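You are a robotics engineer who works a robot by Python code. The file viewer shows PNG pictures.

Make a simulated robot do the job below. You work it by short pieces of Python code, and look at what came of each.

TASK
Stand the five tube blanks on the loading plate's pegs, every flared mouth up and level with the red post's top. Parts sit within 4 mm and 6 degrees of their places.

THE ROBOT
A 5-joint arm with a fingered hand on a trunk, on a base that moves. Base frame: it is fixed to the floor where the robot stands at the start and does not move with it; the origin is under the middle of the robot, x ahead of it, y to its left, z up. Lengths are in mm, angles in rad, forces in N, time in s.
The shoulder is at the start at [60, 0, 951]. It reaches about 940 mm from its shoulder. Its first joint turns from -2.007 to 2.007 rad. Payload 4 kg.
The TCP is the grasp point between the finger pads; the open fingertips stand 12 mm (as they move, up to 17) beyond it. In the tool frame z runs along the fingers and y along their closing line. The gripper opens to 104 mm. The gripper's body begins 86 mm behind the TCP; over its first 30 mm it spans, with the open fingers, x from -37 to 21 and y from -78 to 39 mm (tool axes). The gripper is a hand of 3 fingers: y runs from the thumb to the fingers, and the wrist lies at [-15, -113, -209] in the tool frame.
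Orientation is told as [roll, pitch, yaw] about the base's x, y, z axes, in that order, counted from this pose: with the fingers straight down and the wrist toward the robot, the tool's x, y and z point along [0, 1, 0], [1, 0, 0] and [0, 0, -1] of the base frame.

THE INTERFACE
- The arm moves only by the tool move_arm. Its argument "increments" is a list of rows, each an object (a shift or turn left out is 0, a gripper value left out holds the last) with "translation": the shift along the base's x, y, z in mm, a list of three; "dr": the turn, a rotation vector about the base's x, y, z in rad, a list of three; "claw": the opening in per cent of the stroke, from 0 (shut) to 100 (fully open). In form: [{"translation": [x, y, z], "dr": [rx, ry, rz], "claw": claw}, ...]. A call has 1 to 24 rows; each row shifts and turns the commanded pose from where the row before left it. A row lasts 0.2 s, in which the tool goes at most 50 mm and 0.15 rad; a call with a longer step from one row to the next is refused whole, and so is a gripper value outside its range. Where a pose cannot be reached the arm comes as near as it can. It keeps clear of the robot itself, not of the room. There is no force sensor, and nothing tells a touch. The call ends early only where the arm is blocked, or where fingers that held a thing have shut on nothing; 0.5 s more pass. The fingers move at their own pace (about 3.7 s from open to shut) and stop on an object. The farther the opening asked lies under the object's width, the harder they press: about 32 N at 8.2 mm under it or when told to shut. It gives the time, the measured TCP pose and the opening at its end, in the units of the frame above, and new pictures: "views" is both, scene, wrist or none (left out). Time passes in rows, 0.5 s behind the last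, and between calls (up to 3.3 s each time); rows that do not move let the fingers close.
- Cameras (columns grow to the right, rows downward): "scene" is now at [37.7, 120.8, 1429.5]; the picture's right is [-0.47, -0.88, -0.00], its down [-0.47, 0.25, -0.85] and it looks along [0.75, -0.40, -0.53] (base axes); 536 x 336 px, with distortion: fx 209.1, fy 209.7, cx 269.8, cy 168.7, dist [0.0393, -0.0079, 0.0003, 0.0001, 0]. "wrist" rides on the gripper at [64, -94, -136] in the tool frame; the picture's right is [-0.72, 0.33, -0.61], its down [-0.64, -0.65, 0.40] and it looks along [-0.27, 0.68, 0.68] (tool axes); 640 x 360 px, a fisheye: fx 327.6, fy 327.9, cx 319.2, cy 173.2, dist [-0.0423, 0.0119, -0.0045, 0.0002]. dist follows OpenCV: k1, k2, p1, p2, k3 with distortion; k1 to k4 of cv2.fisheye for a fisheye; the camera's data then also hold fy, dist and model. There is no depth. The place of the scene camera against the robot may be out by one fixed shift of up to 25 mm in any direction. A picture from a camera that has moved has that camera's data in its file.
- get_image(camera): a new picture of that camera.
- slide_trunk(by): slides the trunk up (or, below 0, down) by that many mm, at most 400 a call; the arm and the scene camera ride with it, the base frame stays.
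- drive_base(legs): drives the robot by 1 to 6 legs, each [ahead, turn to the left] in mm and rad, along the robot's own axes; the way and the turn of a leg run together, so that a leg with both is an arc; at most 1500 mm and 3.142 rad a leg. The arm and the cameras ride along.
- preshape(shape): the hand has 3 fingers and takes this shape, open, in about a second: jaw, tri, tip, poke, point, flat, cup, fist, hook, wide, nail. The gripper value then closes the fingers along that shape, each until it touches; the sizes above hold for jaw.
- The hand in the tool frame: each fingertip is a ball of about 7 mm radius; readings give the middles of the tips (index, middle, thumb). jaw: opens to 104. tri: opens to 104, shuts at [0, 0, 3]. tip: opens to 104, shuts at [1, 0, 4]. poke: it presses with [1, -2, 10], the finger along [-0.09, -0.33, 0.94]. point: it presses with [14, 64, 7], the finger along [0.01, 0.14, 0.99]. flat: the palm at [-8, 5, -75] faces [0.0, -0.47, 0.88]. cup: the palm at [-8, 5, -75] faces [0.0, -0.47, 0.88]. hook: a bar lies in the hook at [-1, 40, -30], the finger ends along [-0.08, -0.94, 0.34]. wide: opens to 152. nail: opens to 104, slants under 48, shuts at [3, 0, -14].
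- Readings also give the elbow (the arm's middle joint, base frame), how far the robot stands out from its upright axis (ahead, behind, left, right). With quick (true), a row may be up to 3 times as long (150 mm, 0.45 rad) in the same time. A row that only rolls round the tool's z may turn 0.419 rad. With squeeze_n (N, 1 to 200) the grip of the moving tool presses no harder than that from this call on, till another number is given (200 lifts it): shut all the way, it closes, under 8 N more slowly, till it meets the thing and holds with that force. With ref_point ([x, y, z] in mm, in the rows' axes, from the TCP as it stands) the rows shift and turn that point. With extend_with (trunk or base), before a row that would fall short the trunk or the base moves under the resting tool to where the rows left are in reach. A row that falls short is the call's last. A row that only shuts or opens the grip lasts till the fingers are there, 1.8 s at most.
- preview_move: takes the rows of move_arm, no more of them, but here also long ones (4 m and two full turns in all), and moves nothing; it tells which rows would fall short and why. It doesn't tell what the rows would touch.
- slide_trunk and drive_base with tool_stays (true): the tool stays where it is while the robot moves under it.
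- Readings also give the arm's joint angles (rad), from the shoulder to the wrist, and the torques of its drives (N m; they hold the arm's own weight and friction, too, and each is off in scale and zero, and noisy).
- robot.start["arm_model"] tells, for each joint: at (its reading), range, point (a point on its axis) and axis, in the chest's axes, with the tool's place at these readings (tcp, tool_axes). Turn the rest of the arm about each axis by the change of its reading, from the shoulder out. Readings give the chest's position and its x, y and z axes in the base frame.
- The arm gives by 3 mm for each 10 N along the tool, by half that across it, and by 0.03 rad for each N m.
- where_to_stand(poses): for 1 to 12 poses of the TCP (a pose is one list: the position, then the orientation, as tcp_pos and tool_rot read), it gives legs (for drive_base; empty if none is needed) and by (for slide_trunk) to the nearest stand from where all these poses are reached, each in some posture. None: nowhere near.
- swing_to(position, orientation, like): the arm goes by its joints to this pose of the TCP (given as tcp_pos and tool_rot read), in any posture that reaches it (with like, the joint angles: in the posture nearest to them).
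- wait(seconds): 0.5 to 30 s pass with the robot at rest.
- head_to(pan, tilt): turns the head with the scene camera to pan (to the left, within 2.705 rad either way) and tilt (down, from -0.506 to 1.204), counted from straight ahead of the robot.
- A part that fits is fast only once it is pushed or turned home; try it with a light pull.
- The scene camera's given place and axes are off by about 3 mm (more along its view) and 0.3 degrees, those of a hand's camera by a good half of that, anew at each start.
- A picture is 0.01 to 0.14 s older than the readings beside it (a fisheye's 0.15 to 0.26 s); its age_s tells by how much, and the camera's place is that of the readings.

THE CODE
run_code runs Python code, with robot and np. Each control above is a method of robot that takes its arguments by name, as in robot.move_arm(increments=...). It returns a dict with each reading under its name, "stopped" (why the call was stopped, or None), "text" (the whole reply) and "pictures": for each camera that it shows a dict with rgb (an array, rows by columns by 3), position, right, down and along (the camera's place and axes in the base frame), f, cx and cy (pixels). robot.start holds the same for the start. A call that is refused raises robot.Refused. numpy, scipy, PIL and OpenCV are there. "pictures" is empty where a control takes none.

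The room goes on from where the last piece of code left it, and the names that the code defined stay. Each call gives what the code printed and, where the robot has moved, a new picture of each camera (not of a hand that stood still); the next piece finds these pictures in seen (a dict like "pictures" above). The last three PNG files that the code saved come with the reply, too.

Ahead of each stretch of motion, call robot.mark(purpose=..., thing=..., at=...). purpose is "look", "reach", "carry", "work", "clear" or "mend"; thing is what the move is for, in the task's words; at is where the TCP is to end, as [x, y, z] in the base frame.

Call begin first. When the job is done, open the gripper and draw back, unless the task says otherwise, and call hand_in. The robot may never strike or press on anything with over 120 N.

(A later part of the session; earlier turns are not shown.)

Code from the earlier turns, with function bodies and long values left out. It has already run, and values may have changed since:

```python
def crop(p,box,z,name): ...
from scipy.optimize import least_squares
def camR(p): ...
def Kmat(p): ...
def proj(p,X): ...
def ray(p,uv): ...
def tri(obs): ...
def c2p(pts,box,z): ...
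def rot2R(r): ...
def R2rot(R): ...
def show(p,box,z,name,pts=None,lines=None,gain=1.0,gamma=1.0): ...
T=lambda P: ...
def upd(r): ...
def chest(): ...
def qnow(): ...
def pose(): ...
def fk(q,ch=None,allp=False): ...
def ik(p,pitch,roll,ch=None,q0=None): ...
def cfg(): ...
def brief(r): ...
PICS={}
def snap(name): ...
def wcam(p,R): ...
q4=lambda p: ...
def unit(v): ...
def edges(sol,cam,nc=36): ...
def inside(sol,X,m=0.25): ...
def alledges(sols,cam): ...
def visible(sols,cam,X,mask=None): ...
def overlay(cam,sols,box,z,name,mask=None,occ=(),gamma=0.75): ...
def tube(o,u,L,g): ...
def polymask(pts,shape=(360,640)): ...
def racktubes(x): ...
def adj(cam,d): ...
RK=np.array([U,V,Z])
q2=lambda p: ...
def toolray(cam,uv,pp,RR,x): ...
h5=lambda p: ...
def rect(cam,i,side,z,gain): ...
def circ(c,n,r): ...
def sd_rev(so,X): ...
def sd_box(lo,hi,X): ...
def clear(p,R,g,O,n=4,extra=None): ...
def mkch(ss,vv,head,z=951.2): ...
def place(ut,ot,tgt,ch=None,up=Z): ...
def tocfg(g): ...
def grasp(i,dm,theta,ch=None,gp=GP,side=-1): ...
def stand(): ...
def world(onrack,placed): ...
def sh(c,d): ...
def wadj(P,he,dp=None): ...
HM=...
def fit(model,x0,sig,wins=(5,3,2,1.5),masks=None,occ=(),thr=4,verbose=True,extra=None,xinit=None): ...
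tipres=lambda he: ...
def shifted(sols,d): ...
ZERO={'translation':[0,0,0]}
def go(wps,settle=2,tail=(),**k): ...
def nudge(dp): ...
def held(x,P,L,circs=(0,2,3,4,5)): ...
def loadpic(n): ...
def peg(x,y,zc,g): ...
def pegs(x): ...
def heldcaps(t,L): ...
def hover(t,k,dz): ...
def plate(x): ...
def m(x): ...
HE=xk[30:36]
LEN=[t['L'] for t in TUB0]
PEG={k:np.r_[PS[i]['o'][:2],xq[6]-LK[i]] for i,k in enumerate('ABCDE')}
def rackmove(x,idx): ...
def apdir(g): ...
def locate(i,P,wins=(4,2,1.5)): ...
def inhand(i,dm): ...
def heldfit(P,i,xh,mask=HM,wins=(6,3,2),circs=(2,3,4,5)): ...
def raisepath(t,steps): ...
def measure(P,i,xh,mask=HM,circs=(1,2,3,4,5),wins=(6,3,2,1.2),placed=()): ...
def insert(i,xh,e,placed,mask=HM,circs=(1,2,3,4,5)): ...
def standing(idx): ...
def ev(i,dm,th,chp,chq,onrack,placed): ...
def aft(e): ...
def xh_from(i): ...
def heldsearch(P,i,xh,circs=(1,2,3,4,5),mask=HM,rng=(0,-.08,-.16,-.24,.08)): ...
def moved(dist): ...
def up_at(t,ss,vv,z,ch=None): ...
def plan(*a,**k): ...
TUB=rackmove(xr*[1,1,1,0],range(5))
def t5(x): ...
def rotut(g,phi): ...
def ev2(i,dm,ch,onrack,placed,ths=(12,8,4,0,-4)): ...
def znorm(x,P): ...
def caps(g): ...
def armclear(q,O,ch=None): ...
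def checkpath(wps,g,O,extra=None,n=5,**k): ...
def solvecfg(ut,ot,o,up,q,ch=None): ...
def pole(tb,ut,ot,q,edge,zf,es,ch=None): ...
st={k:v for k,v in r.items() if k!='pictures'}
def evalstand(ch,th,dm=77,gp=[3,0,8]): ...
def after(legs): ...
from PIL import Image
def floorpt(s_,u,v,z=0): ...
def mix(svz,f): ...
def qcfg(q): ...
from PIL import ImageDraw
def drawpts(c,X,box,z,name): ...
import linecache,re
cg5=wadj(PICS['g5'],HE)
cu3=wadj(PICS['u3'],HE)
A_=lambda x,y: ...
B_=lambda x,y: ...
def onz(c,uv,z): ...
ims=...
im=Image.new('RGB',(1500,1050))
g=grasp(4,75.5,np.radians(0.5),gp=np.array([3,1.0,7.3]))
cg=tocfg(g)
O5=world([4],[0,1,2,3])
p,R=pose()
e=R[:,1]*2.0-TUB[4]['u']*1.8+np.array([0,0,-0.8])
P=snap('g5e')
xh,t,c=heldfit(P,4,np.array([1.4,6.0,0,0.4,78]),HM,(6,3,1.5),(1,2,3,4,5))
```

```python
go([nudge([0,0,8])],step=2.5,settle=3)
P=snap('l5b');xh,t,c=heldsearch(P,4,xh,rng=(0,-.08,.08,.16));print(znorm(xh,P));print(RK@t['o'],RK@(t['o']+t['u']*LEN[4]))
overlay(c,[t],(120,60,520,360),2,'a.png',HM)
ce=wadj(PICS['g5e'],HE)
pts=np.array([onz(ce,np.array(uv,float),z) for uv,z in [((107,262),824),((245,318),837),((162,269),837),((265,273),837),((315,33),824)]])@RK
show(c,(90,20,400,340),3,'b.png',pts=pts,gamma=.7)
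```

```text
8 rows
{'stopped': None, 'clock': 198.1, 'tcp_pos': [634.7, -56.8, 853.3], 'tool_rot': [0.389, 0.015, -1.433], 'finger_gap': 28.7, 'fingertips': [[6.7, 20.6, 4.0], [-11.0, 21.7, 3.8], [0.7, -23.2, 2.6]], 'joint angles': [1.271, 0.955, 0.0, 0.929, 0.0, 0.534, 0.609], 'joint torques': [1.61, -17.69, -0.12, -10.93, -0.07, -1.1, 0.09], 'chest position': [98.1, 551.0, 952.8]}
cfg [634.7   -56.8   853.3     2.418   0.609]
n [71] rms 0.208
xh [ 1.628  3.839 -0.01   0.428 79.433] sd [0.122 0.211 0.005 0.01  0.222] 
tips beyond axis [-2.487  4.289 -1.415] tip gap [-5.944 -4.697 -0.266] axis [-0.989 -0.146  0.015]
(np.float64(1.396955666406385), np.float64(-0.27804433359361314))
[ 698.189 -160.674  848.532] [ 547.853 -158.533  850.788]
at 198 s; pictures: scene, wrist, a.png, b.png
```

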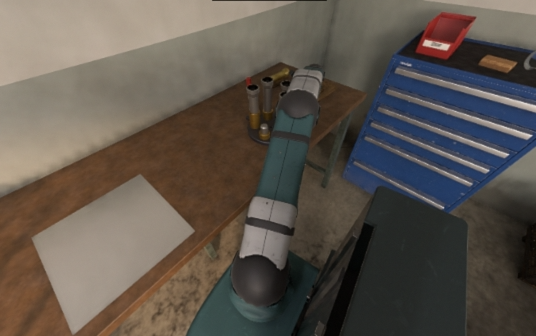

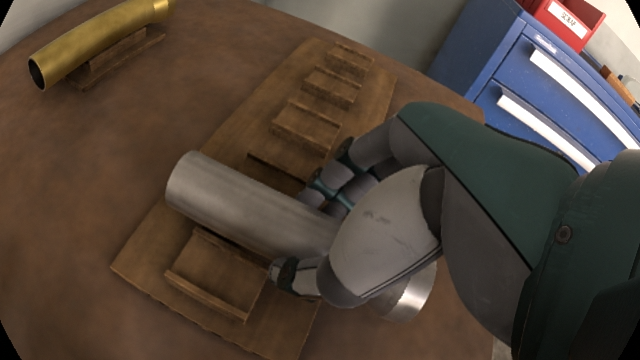

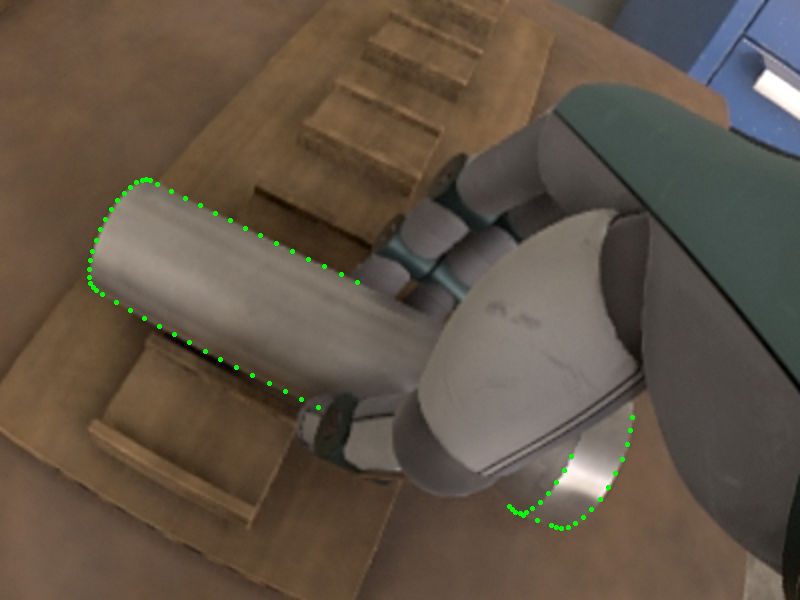

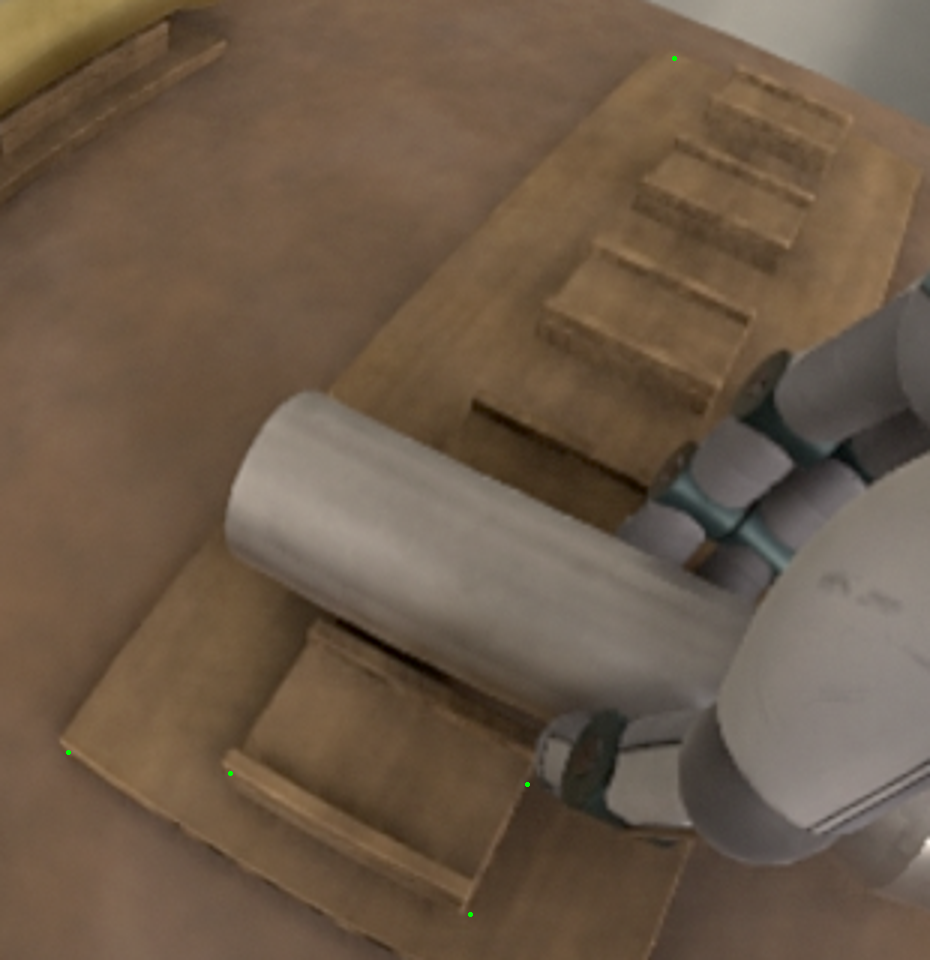

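```python
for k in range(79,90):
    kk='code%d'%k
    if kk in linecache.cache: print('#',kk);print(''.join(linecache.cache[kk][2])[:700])
names=['p%d'%k for k in range(22,43)]
im=Image.new('RGB',(5*300,5*220));dr=ImageDraw.Draw(im)
for k,n in enumerate(names):
    im.paste(Image.fromarray(PICS[n]['w']['rgb']).crop((150,125,450,345)),(300*(k%5),220*(k//5)));dr.text((300*(k%5)+4,220*(k//5)+4),n,fill='yellow')
    print(n,PICS[n]['tips'])
im.save('a.png')
```

```text
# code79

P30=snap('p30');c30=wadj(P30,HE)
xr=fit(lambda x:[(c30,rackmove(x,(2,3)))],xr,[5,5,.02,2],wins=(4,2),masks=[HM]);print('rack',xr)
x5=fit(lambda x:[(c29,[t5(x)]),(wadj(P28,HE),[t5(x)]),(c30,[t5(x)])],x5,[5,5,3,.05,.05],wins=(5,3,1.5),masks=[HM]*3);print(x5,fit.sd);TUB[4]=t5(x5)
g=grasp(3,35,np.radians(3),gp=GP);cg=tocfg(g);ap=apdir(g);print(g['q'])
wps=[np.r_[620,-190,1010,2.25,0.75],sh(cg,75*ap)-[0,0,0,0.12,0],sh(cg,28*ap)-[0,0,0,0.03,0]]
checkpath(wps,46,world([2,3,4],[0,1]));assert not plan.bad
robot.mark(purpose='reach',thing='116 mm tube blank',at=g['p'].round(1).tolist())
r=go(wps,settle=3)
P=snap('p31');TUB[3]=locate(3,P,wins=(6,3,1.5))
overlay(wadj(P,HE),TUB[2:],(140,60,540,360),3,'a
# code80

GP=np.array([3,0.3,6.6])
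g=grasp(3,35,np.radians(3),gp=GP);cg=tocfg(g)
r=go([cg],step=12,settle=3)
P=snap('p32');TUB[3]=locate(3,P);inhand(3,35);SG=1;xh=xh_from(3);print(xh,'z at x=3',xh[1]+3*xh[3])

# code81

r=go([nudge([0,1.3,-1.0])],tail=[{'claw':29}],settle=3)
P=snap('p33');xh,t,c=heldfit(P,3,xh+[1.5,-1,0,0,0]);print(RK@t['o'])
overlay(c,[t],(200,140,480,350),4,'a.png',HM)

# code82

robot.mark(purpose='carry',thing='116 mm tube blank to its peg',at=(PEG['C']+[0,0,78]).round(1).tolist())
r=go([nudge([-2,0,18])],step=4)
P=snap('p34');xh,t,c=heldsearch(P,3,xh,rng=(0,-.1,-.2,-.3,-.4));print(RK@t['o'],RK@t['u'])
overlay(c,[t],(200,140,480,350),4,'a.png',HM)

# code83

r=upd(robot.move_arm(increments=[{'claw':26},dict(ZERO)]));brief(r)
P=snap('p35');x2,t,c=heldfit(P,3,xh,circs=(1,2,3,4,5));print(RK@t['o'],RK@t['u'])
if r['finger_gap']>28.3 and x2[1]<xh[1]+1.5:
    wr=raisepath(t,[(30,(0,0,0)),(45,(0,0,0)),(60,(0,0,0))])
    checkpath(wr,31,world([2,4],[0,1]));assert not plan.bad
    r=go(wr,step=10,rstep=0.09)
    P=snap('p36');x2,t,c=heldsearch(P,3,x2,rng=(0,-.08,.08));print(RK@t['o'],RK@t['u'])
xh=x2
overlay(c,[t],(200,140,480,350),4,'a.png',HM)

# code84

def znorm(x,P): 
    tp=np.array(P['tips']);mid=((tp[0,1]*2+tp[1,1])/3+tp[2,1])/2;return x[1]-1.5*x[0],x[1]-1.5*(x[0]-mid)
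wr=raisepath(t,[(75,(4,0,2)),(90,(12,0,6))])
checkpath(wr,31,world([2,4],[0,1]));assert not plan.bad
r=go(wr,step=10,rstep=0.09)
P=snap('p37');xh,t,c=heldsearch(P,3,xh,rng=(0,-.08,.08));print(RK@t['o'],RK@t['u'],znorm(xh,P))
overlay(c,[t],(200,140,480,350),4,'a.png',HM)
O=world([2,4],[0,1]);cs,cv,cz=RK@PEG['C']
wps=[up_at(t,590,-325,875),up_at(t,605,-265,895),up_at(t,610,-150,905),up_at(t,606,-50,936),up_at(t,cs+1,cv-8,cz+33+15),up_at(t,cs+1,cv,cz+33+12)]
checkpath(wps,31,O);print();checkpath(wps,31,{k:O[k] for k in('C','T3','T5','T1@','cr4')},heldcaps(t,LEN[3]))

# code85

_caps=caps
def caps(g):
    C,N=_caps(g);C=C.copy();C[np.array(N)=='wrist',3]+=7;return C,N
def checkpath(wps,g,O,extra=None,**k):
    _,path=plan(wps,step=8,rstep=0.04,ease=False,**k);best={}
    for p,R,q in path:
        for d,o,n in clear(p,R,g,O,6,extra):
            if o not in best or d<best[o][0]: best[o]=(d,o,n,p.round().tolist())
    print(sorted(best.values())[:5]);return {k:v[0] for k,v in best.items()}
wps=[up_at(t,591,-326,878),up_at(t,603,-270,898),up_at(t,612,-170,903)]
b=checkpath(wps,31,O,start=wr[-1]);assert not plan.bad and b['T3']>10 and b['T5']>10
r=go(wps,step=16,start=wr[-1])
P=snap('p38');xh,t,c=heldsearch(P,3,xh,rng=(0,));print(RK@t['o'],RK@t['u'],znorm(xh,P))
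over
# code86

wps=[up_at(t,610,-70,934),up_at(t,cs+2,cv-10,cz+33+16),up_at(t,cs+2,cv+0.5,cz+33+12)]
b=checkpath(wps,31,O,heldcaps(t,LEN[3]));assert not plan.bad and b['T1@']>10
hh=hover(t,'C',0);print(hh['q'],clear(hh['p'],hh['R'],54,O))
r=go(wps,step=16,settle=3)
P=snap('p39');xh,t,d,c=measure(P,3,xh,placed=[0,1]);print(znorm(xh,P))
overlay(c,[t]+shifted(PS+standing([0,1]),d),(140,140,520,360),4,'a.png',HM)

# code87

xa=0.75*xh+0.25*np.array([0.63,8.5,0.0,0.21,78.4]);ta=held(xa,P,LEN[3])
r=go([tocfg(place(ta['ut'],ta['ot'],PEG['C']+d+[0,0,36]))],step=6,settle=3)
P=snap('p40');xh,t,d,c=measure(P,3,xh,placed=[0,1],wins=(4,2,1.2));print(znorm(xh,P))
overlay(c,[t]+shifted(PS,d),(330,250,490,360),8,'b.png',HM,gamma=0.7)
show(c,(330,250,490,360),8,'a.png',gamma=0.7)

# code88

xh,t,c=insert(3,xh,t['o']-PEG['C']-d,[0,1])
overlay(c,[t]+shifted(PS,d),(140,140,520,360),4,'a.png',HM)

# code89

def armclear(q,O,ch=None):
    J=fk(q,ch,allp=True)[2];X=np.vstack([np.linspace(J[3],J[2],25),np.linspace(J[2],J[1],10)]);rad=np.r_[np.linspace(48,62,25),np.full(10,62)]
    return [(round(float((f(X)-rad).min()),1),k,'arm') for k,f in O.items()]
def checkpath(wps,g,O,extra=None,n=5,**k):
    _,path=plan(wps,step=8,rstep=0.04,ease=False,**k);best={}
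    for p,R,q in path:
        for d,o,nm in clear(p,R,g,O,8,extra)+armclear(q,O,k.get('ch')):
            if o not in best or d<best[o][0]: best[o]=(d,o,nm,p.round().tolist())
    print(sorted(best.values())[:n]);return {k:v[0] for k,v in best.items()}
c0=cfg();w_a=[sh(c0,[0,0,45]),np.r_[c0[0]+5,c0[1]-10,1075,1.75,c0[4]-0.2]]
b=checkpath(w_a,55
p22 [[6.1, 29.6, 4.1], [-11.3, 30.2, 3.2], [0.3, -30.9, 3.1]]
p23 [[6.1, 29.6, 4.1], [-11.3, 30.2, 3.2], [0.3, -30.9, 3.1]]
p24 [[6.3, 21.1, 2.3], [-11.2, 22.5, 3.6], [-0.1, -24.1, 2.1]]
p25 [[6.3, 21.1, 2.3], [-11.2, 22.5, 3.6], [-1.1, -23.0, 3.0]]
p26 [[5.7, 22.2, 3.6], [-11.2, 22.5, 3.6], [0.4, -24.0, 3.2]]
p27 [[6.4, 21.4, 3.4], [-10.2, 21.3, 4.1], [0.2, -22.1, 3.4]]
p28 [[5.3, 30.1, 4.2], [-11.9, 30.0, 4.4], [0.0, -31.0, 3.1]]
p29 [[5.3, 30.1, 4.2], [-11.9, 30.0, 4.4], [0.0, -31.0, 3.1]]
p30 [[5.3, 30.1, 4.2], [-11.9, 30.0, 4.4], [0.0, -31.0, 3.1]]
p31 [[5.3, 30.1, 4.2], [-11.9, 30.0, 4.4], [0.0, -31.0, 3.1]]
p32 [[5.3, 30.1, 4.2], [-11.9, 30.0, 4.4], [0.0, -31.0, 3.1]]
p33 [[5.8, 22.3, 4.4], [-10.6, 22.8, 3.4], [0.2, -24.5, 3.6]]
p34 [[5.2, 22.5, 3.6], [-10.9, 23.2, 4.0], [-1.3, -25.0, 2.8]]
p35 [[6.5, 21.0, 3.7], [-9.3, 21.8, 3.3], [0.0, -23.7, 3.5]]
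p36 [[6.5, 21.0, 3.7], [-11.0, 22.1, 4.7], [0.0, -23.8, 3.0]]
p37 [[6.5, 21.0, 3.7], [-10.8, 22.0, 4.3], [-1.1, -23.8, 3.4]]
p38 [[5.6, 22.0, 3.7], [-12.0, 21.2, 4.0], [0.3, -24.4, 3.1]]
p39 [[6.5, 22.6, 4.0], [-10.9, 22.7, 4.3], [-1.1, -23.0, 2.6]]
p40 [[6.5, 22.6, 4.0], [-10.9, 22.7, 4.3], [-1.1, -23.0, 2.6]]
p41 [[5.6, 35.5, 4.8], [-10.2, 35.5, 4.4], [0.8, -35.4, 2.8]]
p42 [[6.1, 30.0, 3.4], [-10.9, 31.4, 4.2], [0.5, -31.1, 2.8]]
at 198 s; pictures: a.png
```

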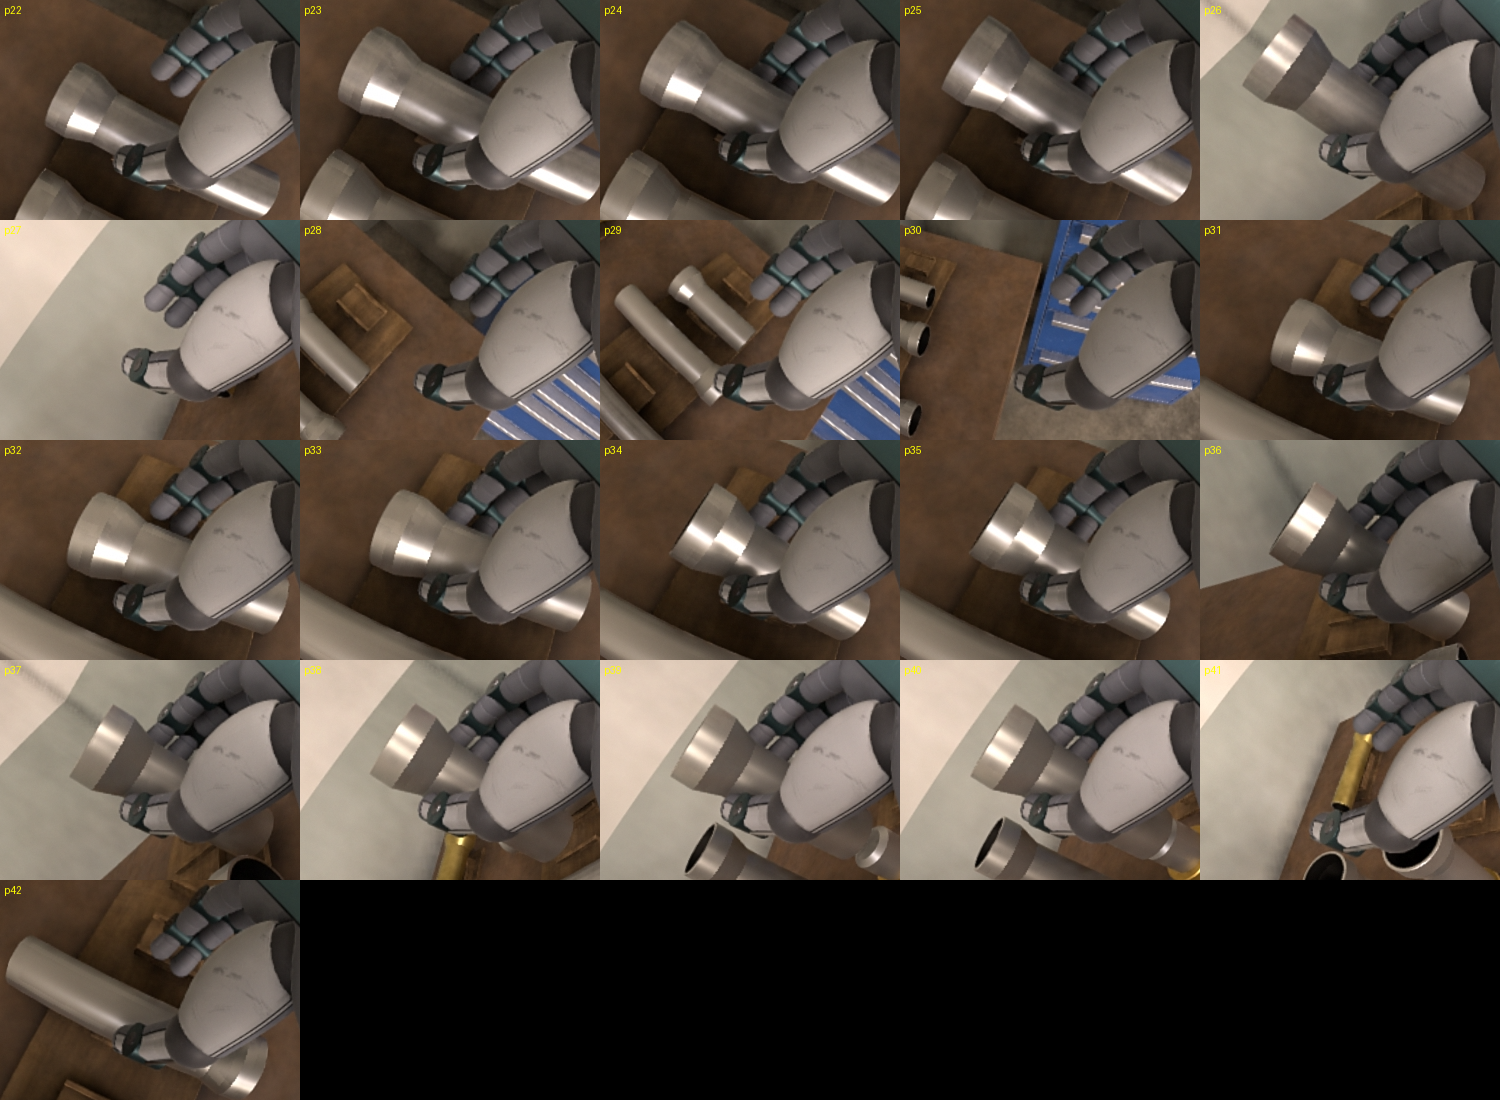

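```python
xh5=xh.copy()
SG=1
for n in ('p24','p25','p26'):
    best=None
    for k0 in (88,94,100):
        for z0 in (3,7):
            for ph in (.3,.2,.1):
                cc=wadj(PICS[n],HE)
                try: x=fit(lambda x:[(cc,[held(x,PICS[n],LEN[4],(1,2,3,4,5))])],[0,z0,0,ph,k0],[3,3,.1,.2,5],wins=(7,4,2),masks=[HM],verbose=False)
                except Exception: continue
                sc=1/np.prod(fit.sd)
                if best is None or sc>best[0]: best=(sc,x)
    print(n);x,_,_=heldfit(PICS[n],4,best[1],HM,(2,1.2),(1,2,3,4,5));print(znorm(x,PICS[n]))
SG=-1
for k in range(3):
    P=snap('l5c');x,t,c=heldfit(P,4,xh5,HM,(3,2,1.2),(1,2,3,4,5));print(znorm(x,P))
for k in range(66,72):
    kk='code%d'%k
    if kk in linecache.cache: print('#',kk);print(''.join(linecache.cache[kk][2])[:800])
```

```text
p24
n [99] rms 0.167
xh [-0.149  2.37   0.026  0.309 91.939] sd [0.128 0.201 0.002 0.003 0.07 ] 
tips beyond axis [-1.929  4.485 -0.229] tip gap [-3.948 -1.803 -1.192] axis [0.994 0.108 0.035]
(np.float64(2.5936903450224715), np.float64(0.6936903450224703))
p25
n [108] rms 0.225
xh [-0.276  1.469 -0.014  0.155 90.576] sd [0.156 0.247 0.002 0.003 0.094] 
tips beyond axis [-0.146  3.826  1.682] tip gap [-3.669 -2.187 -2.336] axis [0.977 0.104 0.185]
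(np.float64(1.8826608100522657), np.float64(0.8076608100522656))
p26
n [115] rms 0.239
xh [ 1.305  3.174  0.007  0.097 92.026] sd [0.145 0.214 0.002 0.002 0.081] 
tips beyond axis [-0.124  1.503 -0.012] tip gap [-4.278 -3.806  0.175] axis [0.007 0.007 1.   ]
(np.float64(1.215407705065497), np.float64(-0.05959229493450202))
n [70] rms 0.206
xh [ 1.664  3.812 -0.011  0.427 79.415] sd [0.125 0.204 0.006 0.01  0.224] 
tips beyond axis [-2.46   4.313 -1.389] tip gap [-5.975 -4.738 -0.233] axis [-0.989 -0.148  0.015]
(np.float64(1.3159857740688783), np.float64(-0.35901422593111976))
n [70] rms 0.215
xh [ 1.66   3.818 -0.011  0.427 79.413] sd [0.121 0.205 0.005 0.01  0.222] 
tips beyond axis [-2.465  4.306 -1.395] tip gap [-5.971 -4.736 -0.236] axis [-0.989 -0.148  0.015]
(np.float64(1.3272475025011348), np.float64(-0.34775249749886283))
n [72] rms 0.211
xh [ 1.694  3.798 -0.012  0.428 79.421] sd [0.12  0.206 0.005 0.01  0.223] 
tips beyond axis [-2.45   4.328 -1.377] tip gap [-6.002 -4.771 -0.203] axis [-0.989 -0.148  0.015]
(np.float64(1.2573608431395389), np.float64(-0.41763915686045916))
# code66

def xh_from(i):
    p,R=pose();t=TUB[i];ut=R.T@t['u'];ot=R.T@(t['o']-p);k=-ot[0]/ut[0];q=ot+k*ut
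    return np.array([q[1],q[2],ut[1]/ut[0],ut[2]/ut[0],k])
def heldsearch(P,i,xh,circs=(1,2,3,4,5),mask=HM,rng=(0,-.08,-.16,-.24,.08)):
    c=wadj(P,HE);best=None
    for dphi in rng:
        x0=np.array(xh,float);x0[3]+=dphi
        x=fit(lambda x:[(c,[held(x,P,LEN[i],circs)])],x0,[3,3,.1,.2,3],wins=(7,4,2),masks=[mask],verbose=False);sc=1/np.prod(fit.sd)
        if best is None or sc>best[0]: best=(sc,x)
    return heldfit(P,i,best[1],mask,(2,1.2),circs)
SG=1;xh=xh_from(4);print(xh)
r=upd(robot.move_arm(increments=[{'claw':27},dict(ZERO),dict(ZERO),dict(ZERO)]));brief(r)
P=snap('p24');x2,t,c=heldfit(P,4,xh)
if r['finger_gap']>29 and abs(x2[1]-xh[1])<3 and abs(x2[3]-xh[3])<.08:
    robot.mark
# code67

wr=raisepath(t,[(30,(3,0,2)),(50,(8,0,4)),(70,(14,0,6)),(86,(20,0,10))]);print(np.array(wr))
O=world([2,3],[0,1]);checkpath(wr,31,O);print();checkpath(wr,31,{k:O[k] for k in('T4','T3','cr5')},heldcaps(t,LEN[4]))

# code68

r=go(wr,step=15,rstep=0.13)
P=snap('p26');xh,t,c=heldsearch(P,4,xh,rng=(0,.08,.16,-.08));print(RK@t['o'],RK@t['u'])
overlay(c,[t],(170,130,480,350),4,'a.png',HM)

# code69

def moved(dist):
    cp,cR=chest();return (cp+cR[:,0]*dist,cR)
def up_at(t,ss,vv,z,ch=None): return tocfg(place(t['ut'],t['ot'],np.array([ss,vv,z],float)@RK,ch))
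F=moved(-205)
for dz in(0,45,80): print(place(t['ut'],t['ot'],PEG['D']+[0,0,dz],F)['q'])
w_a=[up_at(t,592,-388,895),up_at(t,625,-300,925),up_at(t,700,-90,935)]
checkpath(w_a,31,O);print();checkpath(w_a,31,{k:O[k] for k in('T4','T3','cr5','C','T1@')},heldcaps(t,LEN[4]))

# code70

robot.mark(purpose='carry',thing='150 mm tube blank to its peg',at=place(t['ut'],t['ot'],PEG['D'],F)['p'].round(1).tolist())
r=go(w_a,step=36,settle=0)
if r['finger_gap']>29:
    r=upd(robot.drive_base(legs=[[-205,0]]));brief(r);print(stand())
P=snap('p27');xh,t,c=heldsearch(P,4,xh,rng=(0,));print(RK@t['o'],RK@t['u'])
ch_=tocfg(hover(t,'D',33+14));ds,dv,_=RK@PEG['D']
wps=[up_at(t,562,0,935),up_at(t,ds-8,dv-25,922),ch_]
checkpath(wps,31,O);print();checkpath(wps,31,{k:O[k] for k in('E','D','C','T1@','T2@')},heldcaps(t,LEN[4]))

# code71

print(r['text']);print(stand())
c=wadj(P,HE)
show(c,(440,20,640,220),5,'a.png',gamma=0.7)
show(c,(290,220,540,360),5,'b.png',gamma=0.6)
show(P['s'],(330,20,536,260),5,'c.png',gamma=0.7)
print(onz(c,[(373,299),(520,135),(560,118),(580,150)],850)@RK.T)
at 198 s; pictures: none, as the robot has not moved
```

```python
xh=x.copy()
C_=lambda x,y:np.array([90+(x+.5)/3-.5,20+(y+.5)/3-.5])
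cs_=np.array([onz(c,C_(*a),837.3) for a in[(466,911),(222,764),(535,752),(319,621)]]);print(cs_)
mid=cs_.mean(0);dirs=unit((cs_[1]-cs_[0])+(cs_[3]-cs_[2]));lat=np.cross([0,0,1],dirs);print(mid,dirs)
Oh=world([],[0,1,2,3]);c0=cfg()
print('now',min(armclear(qnow(),Oh)),RK@(t['o']+t['u']*78.3))
opts={}
for nm,dv in(('cr1',0),('cr2',-69.5)):
    com=mid+lat*dv-dirs*13;com[2]=849.3;o=(com+dirs*78.3)@RK
    w,q,err=solvecfg(t['ut'],t['ot'],o,-dirs@RK,qnow());p,R=fk(q);opts[nm]=w
    print(nm,w-c0,q,err,clear(p,R,30,{k:v for k,v in Oh.items()},4),min(armclear(q,Oh)))
```

```text
[[ 628.545 -104.862  837.3  ]
 [ 678.63  -107.664  837.3  ]
 [ 629.388 -138.607  837.3  ]
 [ 677.423 -142.561  837.3  ]]
[ 653.496 -123.424  837.3  ] [ 0.998 -0.069  0.   ]
now (25.7, 'T3@', 'arm') [ 619.877 -159.623  849.743]
cr1 [14.494 39.588 -0.291  0.108  0.127] [1.228 0.928 0.951 0.647 0.736] 0.007426291129270325 [(-3.4, 'cr1', 'middle'), (6.1, 'T4@', 'wrist'), (9.6, 'rackbase', 'middle'), (18.6, 'table', 'middle')] (14.7, 'T4@', 'arm')
cr2 [ 20.771 -29.317  -0.449   0.051   0.072] [1.272 1.324 0.215 0.931 0.681] 0.26682206297528915 [(-2.2, 'cr2', 'middle'), (10.8, 'rackbase', 'middle'), (19.8, 'table', 'middle'), (20.9, 'cr1', 'thumb')] (5.6, 'T3@', 'arm')
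at 198 s; pictures: none, as the robot has not moved
```

```python
dirs=unit(np.array([1,-0.02,0]));lat=np.cross([0,0,1],dirs)
print(clear(*pose(),30,Oh,6))
for nm,dv in(('cr1',0),('cr2',-69.5)):
  for ds in (13,18):
    com=mid+lat*dv-dirs*ds;com[2]=849.3;o=(com+dirs*78.3)@RK
    w,q,err=solvecfg(t['ut'],t['ot'],o,-dirs@RK,qnow());p,R=fk(q);opts[nm,ds]=w
    print(nm,ds,w-c0,q,round(err,2),clear(p,R,30,Oh,5),min(armclear(q,Oh)))
    print((np.array(st['fingertips'])@R.T+p)@RK.T-com)
C,N=caps(30)
for n in dict.fromkeys(N): print(n,C[np.array(N)==n].round(0)[[0,-1]].tolist())
```

```text
[(6.4, 'cr1', 'thumb'), (6.5, 'cr2', 'index'), (12.9, 'rackbase', 'middle'), (21.9, 'table', 'middle'), (27.7, 'T4@', 'cam'), (55.0, 'T3@', 'wrist')]
cr1 13 [14.49  39.081 -0.383  0.047  0.067] [1.227 0.894 1.032 0.539 0.676] 0.01 [(-2.0, 'cr1', 'middle'), (1.4, 'T4@', 'wrist'), (11.0, 'rackbase', 'middle'), (20.0, 'table', 'middle'), (20.6, 'cr2', 'middle')] (9.5, 'T4@', 'arm')
[[  4.529 -19.202   0.929]
 [-11.838 -19.255  -5.902]
 [ -0.187  24.711   3.359]]
cr1 18 [ 9.535 38.41  -0.396  0.039  0.06 ] [1.233 0.879 1.061 0.517 0.669] 0.01 [(-1.9, 'cr1', 'middle'), (3.8, 'T4@', 'wrist'), (11.1, 'rackbase', 'middle'), (20.1, 'table', 'middle'), (21.4, 'cr2', 'middle')] (11.7, 'T4@', 'arm')
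[[  4.529 -19.193   1.103]
 [-11.839 -19.308  -5.724]
 [ -0.187  24.74    3.134]]
cr2 13 [ 24.235 -29.473  -0.495  -0.016   0.014] [1.267 1.159 0.557 0.686 0.623] 0.01 [(-0.6, 'cr2', 'middle'), (12.4, 'rackbase', 'middle'), (20.6, 'cr1', 'thumb'), (21.4, 'table', 'middle'), (22.5, 'cr3', 'middle')] (11.6, 'T3@', 'arm')
[[  4.531 -19.086   2.303]
 [-11.846 -19.629  -4.483]
 [ -0.184  24.889   1.57 ]]
cr2 18 [ 19.28  -30.14   -0.513  -0.026   0.007] [1.272 1.127 0.621 0.644 0.616] 0.01 [(-0.3, 'cr2', 'middle'), (12.6, 'rackbase', 'middle'), (20.4, 'cr1', 'thumb'), (21.6, 'table', 'middle'), (23.5, 'cr3', 'middle')] (15.3, 'T3@', 'arm')
[[  4.532 -19.06    2.503]
 [-11.847 -19.675  -4.273]
 [ -0.183  24.904   1.308]]
index [[6.0, 22.0, 4.0, 7.0], [8.0, 28.0, -72.0, 11.0]]
middle [[-12.0, 22.0, 4.0, 7.0], [-14.0, 31.0, -72.0, 12.0]]
thumb [[0.0, -24.0, 3.0, 7.0], [6.0, -23.0, -89.0, 15.0]]
palm [[8.0, 25.0, -75.0, 15.0], [-20.0, -40.0, -115.0, 17.0]]
wrist [[-15.0, -41.0, -113.0, 37.0], [-15.0, -114.0, -209.0, 46.0]]
cam [[-15.0, -71.0, -153.0, 8.0], [69.0, -100.0, -143.0, 19.0]]
at 198 s; pictures: none, as the robot has not moved
```

```python
uu=unit(np.array([-1,0.018,-0.03]));com=np.array([565.,-158.6,842.1-25*0.03+0.8]);o=(com-uu*78.3)@RK
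w,q,err=solvecfg(t['ut'],t['ot'],o,uu@RK,qnow());p,R=fk(q);print(w-c0,q,err,clear(p,R,30,Oh,4),min(armclear(q,Oh)))
wps=[np.r_[(c0+(w-c0)*.8)[:2],c0[2]-0.5,(c0+(w-c0)*.8)[3:]],sh(w,[0,0,4]),w]
res=checkpath(wps,30,Oh);print(plan.bad)
if plan.bad==0 and min(res.values())>4:
    robot.mark(purpose='mend',thing='last tube blank (150 mm): lay it free of the gap to grip it properly',at=[float(v) for v in w[:3]])
    go(wps,step=8,settle=3)
    P=snap('s5');xh,t,c=heldsearch(P,4,xh,rng=(0,-.08,.08));print(znorm(xh,P));print(RK@t['o'],RK@(t['o']+t['u']*LEN[4]))
    overlay(c,[t],(120,60,520,360),2,'a.png',HM)
```

```text
[-54.578  -7.026  -8.203  -0.238  -0.081] [1.332 0.788 1.375 0.016 0.528] 0.007323768980549643 [(6.3, 'T4@', 'cam'), (14.2, 'table', 'thumb'), (20.1, 'rackbase', 'thumb'), (44.4, 'C', 'cam')] (39.1, 'T3@', 'arm')
[(0.0, 'T4@', 'cam', [590.0, -63.0, 853.0]), (8.5, 'cr2', 'index', [627.0, -58.0, 853.0]), (9.5, 'cr1', 'thumb', [627.0, -58.0, 853.0]), (13.4, 'rackbase', 'middle', [627.0, -58.0, 853.0]), (14.2, 'table', 'thumb', [580.0, -64.0, 845.0])]
0
at 198 s; pictures: none, as the robot has not moved
```

```python
def laycfg(ut,ot,o,uz,yz,q0):
    def f(q):
        p,R=fk(q);return np.r_[p+R@ot-o,300*((R@ut)[2]-uz),300*(R[2,1]-yz)]
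    q=least_squares(f,q0).x;return qcfg(q),q
print(pose()[1][2,1])
for ds in (45,55):
    sp=698-ds;o=np.array([sp,-159.2,842.1+(sp-590)*0.029+0.8])@RK
    w,q=laycfg(t['ut'],t['ot'],o,-0.029,-0.05,qnow());p,R=fk(q);print(w-c0,q,RK@R@t['ut'],clear(p,R,30,Oh,4),min(armclear(q,Oh)))
    wps=[np.r_[(c0+(w-c0)*.8)[:2],c0[2]-0.5,(c0+(w-c0)*.8)[3:]],sh(w,[0,0,4]),w]
    res=checkpath(wps,30,Oh);print(plan.bad)
    checkpath([sh(w,[0,0,120])],30,Oh,start=sh(w,[0,0,10]))
```

```text
-0.014999437506328095
[-45.583   2.984  -7.348   0.007   0.083] [1.319 0.849 1.152 0.424 0.692] [-0.992  0.124 -0.029] [(13.4, 'table', 'middle'), (15.1, 'rackbase', 'index'), (21.2, 'T4@', 'cam'), (38.9, 'cr1', 'thumb')] (43.3, 'T3@', 'arm')
[(7.7, 'cr2', 'index', [628.0, -56.0, 853.0]), (9.6, 'cr1', 'thumb', [628.0, -56.0, 853.0]), (12.4, 'rackbase', 'middle', [620.0, -56.0, 853.0]), (13.4, 'table', 'middle', [589.0, -54.0, 846.0]), (21.2, 'T4@', 'cam', [599.0, -54.0, 853.0])]
0
[(26.0, 'T4@', 'cam', [589.0, -54.0, 864.0]), (31.2, 'table', 'middle', [589.0, -54.0, 864.0]), (31.4, 'rackbase', 'index', [589.0, -54.0, 864.0]), (44.5, 'cr1', 'thumb', [589.0, -54.0, 864.0]), (44.8, 'cr2', 'index', [589.0, -54.0, 864.0])]
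[-55.465   2.315  -7.638   0.007   0.083] [1.331 0.832 1.184 0.409 0.692] [-0.99   0.135 -0.029] [(13.1, 'table', 'middle'), (21.4, 'rackbase', 'thumb'), (23.3, 'T4@', 'cam'), (48.4, 'cr1', 'thumb')] (48.6, 'T3@', 'arm')
[(7.9, 'cr2', 'index', [627.0, -56.0, 853.0]), (9.8, 'cr1', 'thumb', [627.0, -56.0, 853.0]), (12.5, 'rackbase', 'middle', [620.0, -56.0, 853.0]), (13.1, 'table', 'middle', [579.0, -54.0, 846.0]), (21.3, 'T4@', 'cam', [605.0, -56.0, 853.0])]
0
[(27.8, 'T4@', 'cam', [579.0, -54.0, 864.0]), (30.9, 'table', 'middle', [579.0, -54.0, 864.0]), (35.3, 'rackbase', 'index', [579.0, -54.0, 864.0]), (53.0, 'cr1', 'thumb', [579.0, -54.0, 864.0]), (53.9, 'cr2', 'index', [579.0, -54.0, 864.0])]
at 198 s; pictures: none, as the robot has not moved
```

```python
sp=622;o=np.array([sp,-163,842.1+(sp-590)*0.022+0.8])@RK
w,q=laycfg(t['ut'],t['ot'],o,-0.02,-0.03,qnow());p,R=fk(q);print(w-c0,q,RK@R@t['ut'],clear(p,R,30,Oh,4),min(armclear(q,Oh)))
wps=[np.r_[(c0+(w-c0)*.5)[:2],c0[2]+4,(c0+(w-c0)*.5)[3:]],np.r_[(c0+(w-c0)*.9)[:2],c0[2]+2,(c0+(w-c0)*.9)[3:]],sh(w,[0,0,4]),w]
res=checkpath(wps,30,Oh);print(plan.bad)
exx=np.array([np.r_[t['ot']+t['ut']*s_+18.1*(np.cos(a)*np.array([0,1,0])+np.sin(a)*unit(np.cross(t['ut'],[0,1,0]))),0] for s_ in np.linspace(0,70,15) for a in np.linspace(0,6.28,24)])
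res2=checkpath(wps,30,{k:Oh[k] for k in('cr1','cr2')},extra=exx)
if plan.bad==0 and min(res.values())>4 and min(res2.values())>1:
    robot.mark(purpose='mend',thing='last tube blank (150 mm): lay it free of the gap to grip it properly',at=[float(v) for v in w[:3]])
    go(wps,step=8,settle=3)
    P=snap('s5');xh,t,c=heldsearch(P,4,xh,rng=(0,-.08,.08));print(znorm(xh,P));print(RK@t['o'],RK@(t['o']+t['u']*LEN[4]))
    overlay(c,[t],(120,60,520,360),2,'a.png',HM)
```

```text
[-75.571  -4.223  -7.773  -0.006   0.056] [1.358 0.809 1.229 0.374 0.665] [-0.99   0.141 -0.02 ] [(13.5, 'table', 'middle'), (32.5, 'T4@', 'cam'), (38.7, 'rackbase', 'thumb'), (69.0, 'cr1', 'thumb')] (61.4, 'T3@', 'arm')
[(9.1, 'cr2', 'index', [627.0, -57.0, 855.0]), (10.9, 'cr1', 'thumb', [627.0, -57.0, 855.0]), (13.5, 'table', 'middle', [559.0, -61.0, 846.0]), (14.1, 'rackbase', 'middle', [627.0, -57.0, 855.0]), (22.7, 'T4@', 'cam', [605.0, -58.0, 857.0])]
0
[(2.1, 'cr2', 'held', [561.0, -61.0, 852.0]), (2.9, 'cr1', 'held', [627.0, -57.0, 855.0])]
15 rows
{'stopped': None, 'clock': 201.2, 'tcp_pos': [558.3, -61.2, 847.1], 'tool_rot': [0.422, 0.023, -1.557], 'finger_gap': 29.1, 'fingertips': [[4.5, 21.8, 3.3], [-13.1, 22.2, 3.8], [0.2, -22.8, 3.5]], 'joint angles': [1.358, 0.803, 0.0, 1.232, 0.0, 0.372, 0.658], 'joint torques': [1.66, -16.43, -0.16, -10.88, -0.08, -1.07, 0.15], 'chest position': [98.2, 551.0, 952.8]}
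cfg [558.3   -61.2   847.1     2.407   0.658]
n [70] rms 0.202
xh [ 1.828  4.471  0.004  0.436 79.406] sd [0.12  0.234 0.005 0.01  0.225] 
tips beyond axis [-2.872  4.624 -0.97 ] tip gap [-4.97  -4.194 -0.486] axis [-1.   -0.01 -0.01]
(np.float64(1.7278454696444259), np.float64(1.077845469644425))
[ 621.285 -163.996  843.813] [ 472.651 -141.278  842.237]
at 201 s; pictures: scene, wrist, a.png
```

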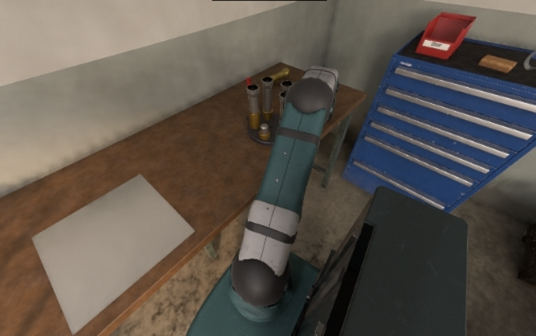

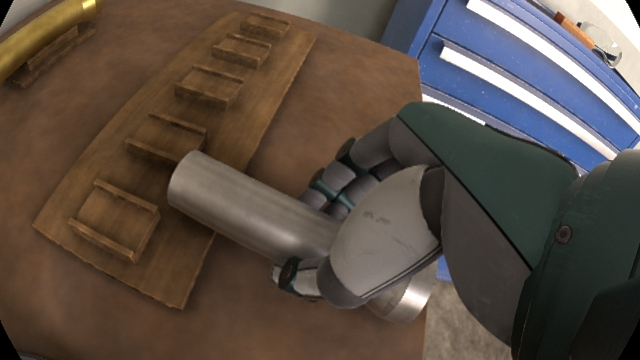

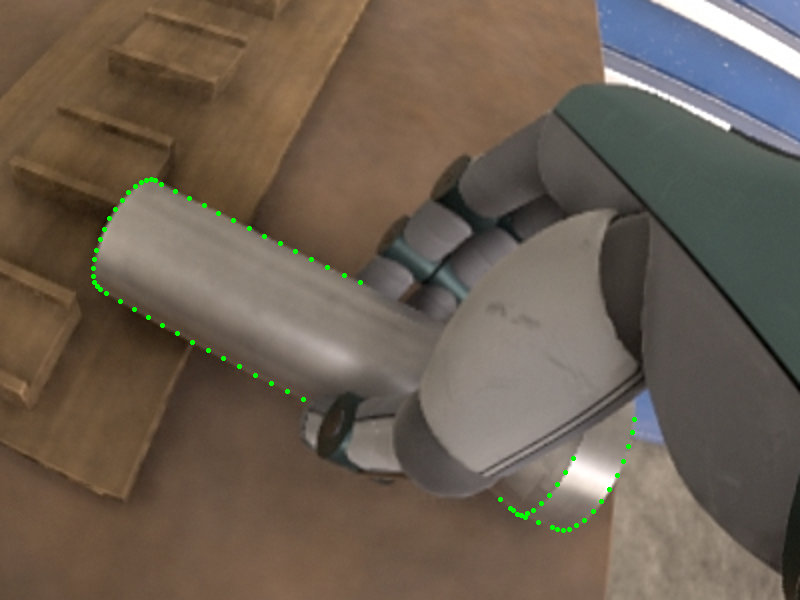

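```python
r=upd(robot.move_arm(increments=[{'claw':39},dict(ZERO),dict(ZERO)]));brief(r)
P=snap('s5b');xh,t,c=heldsearch(P,4,xh+[0,2,0,-.01,-1],rng=(0,-.05,.05));print(znorm(xh,P));print(RK@t['o'],RK@(t['o']+t['u']*LEN[4]))
overlay(c,[t],(120,60,520,360),2,'a.png',HM)
```

```text
{'stopped': None, 'clock': 202.6, 'tcp_pos': [558.2, -61.3, 847.4], 'tool_rot': [0.422, 0.023, -1.557], 'finger_gap': 39.7, 'fingertips': [[6.0, 28.3, 4.6], [-11.4, 27.5, 4.0], [-0.3, -28.0, 3.0]], 'joint angles': [1.358, 0.803, 0.0, 1.23, 0.0, 0.374, 0.658], 'joint torques': [1.38, -15.3, -0.12, -9.1, -0.05, -0.7, 0.08], 'chest position': [98.0, 551.2, 952.8]}
n [71] rms 0.211
xh [ 2.172  6.489 -0.004  0.445 78.673] sd [0.119 0.239 0.005 0.01  0.228] 
tips beyond axis [-4.164  2.358 -3.066] tip gap [1.341 0.265 5.201] axis [-1.    -0.017 -0.004]
(np.float64(3.2300843530366734), np.float64(3.255084353036672))
[ 621.313 -163.79   841.721] [ 472.501 -142.215  841.169]
at 203 s; pictures: scene, wrist, a.png
```

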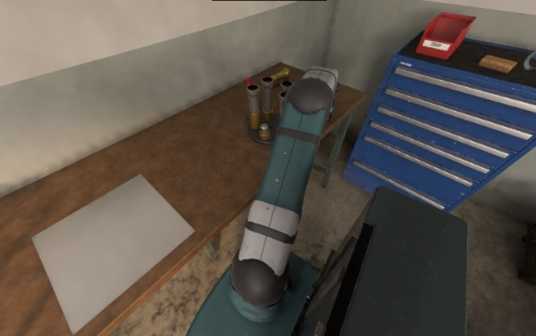

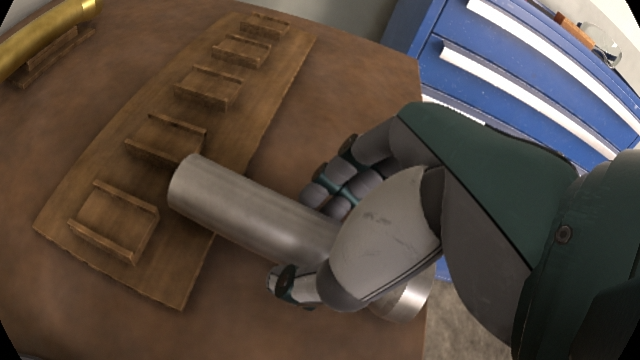

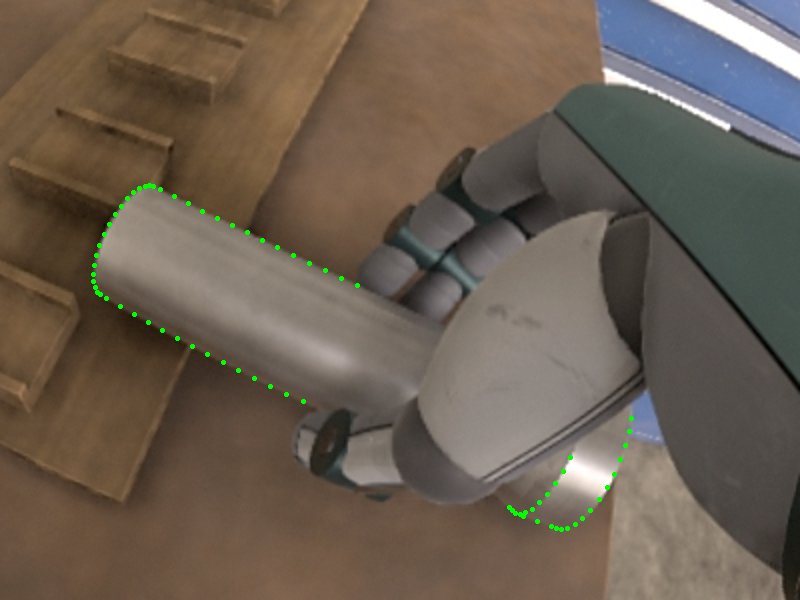

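```python
tt=dict(t);tt['L']=LEN[4];TUB[4]=tt
for th in (3,5,7):
    g=grasp(4,77.4,np.radians(th),gp=np.array([3,1.7,9.0]));print(th,g['ut'][2]/g['ut'][0],tocfg(g)-cfg())
g=grasp(4,77.4,np.radians(5),gp=np.array([3,1.7,9.0]))
r=go([tocfg(g)],rstep=0.05,tail=[dict(ZERO),{'claw':25}],settle=3)
P=snap('g5f');xh,t,c=heldfit(P,4,np.array([1.6,7.8,0,0.4,76.2]),HM,(6,3,1.5),(1,2,3,4,5));print(znorm(xh,P))
overlay(c,[t],(120,60,520,360),2,'a.png',HM)
```

```text
3 0.4226892668813291 [ 2.074 -0.683  1.231  0.035 -0.003]
5 0.3983863686555082 [ 2.227 -0.943  1.402  0.075 -0.005]
7 0.3737880509187909 [ 2.388 -1.213  1.564  0.116 -0.008]
8 rows
{'stopped': None, 'clock': 205.4, 'tcp_pos': [560.8, -60.4, 849.0], 'tool_rot': [0.386, 0.089, -1.559], 'finger_gap': 29.8, 'fingertips': [[5.7, 21.0, 4.3], [-11.5, 22.8, 4.8], [-0.7, -24.4, 2.6]], 'joint angles': [1.356, 0.845, 0.0, 1.124, 0.0, 0.513, 0.661], 'joint torques': [1.41, -14.55, -0.23, -8.31, -0.03, -0.43, -0.01], 'chest position': [97.9, 551.3, 952.8]}
cfg [560.8   -60.4   849.      2.482   0.661]
n [73] rms 0.195
xh [ 2.15   8.461  0.001  0.406 73.76 ] sd [0.099 0.159 0.005 0.009 0.168] 
tips beyond axis [-6.     0.936 -5.167] tip gap [-5.353 -4.452  1.914] axis [-1.    -0.011 -0.   ]
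(np.float64(5.236295159479171), np.float64(3.13629515947917))
at 205 s; pictures: scene, wrist, a.png
```

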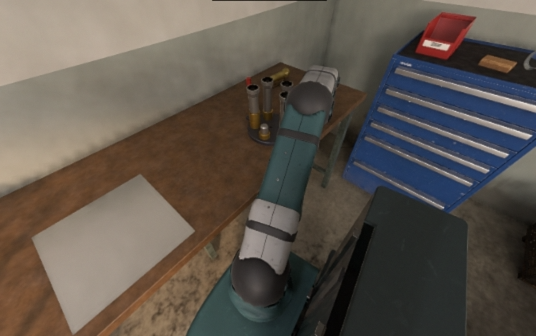

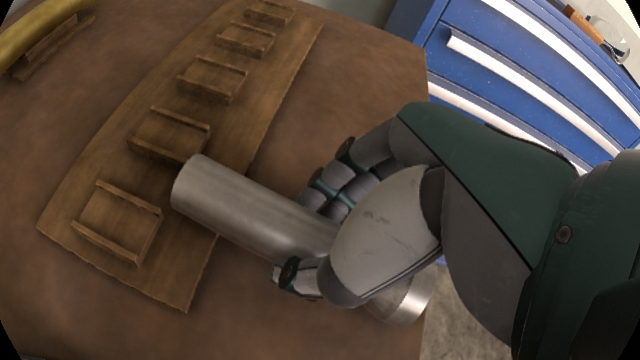

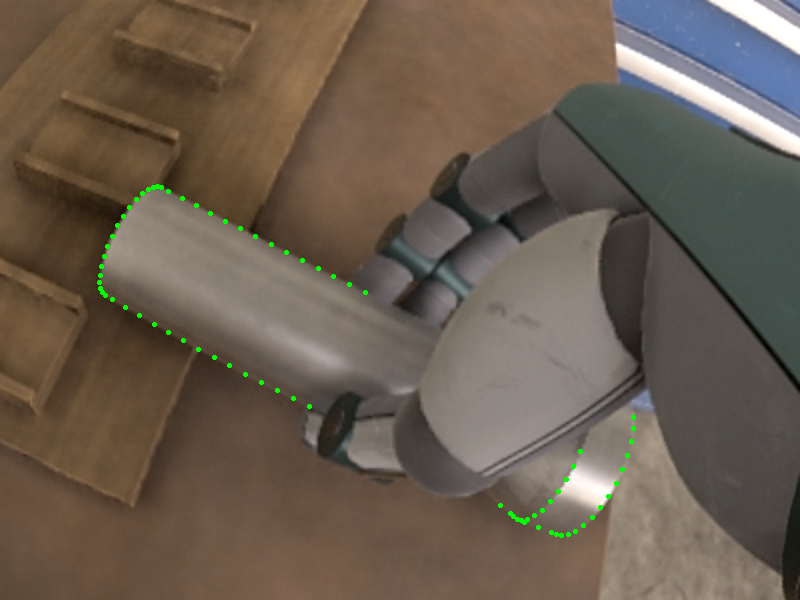

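```python
pl=place(t['ut'],t['ot'],PEG['D'])
robot.mark(purpose='carry',thing='last tube blank (150 mm) to its peg on the loading plate',at=[float(v) for v in pl['p']])
go([nudge([1,0,7])],step=2.5,settle=3)
P=snap('l5d');xh,t,c=heldsearch(P,4,xh,rng=(0,-.08,.08));print(znorm(xh,P));print(RK@t['o'],RK@(t['o']+t['u']*LEN[4]))
overlay(c,[t],(120,60,520,360),2,'a.png',HM)
```

```text
7 rows
{'stopped': None, 'clock': 207.0, 'tcp_pos': [562.0, -61.5, 855.0], 'tool_rot': [0.388, 0.089, -1.556], 'finger_gap': 30.0, 'fingertips': [[5.7, 21.0, 4.3], [-11.5, 22.8, 4.8], [-1.5, -22.4, 3.9]], 'joint angles': [1.353, 0.841, 0.0, 1.112, 0.0, 0.529, 0.661], 'joint torques': [1.32, -16.99, -0.06, -10.56, -0.08, -1.02, 0.13], 'chest position': [98.1, 551.0, 952.8]}
cfg [562.    -61.5   855.      2.482   0.661]
n [75] rms 0.157
xh [ 1.383 10.142 -0.026  0.429 73.243] sd [0.096 0.157 0.004 0.009 0.162] 
tips beyond axis [-7.615 -0.381 -5.147] tip gap [-4.029 -4.015 -0.717] axis [-0.999 -0.04   0.015]
(np.float64(8.068103560684387), np.float64(7.468103560684385))
[ 621.255 -160.877  844.451] [ 472.011 -142.656  846.658]
at 207 s; pictures: scene, wrist, a.png
```

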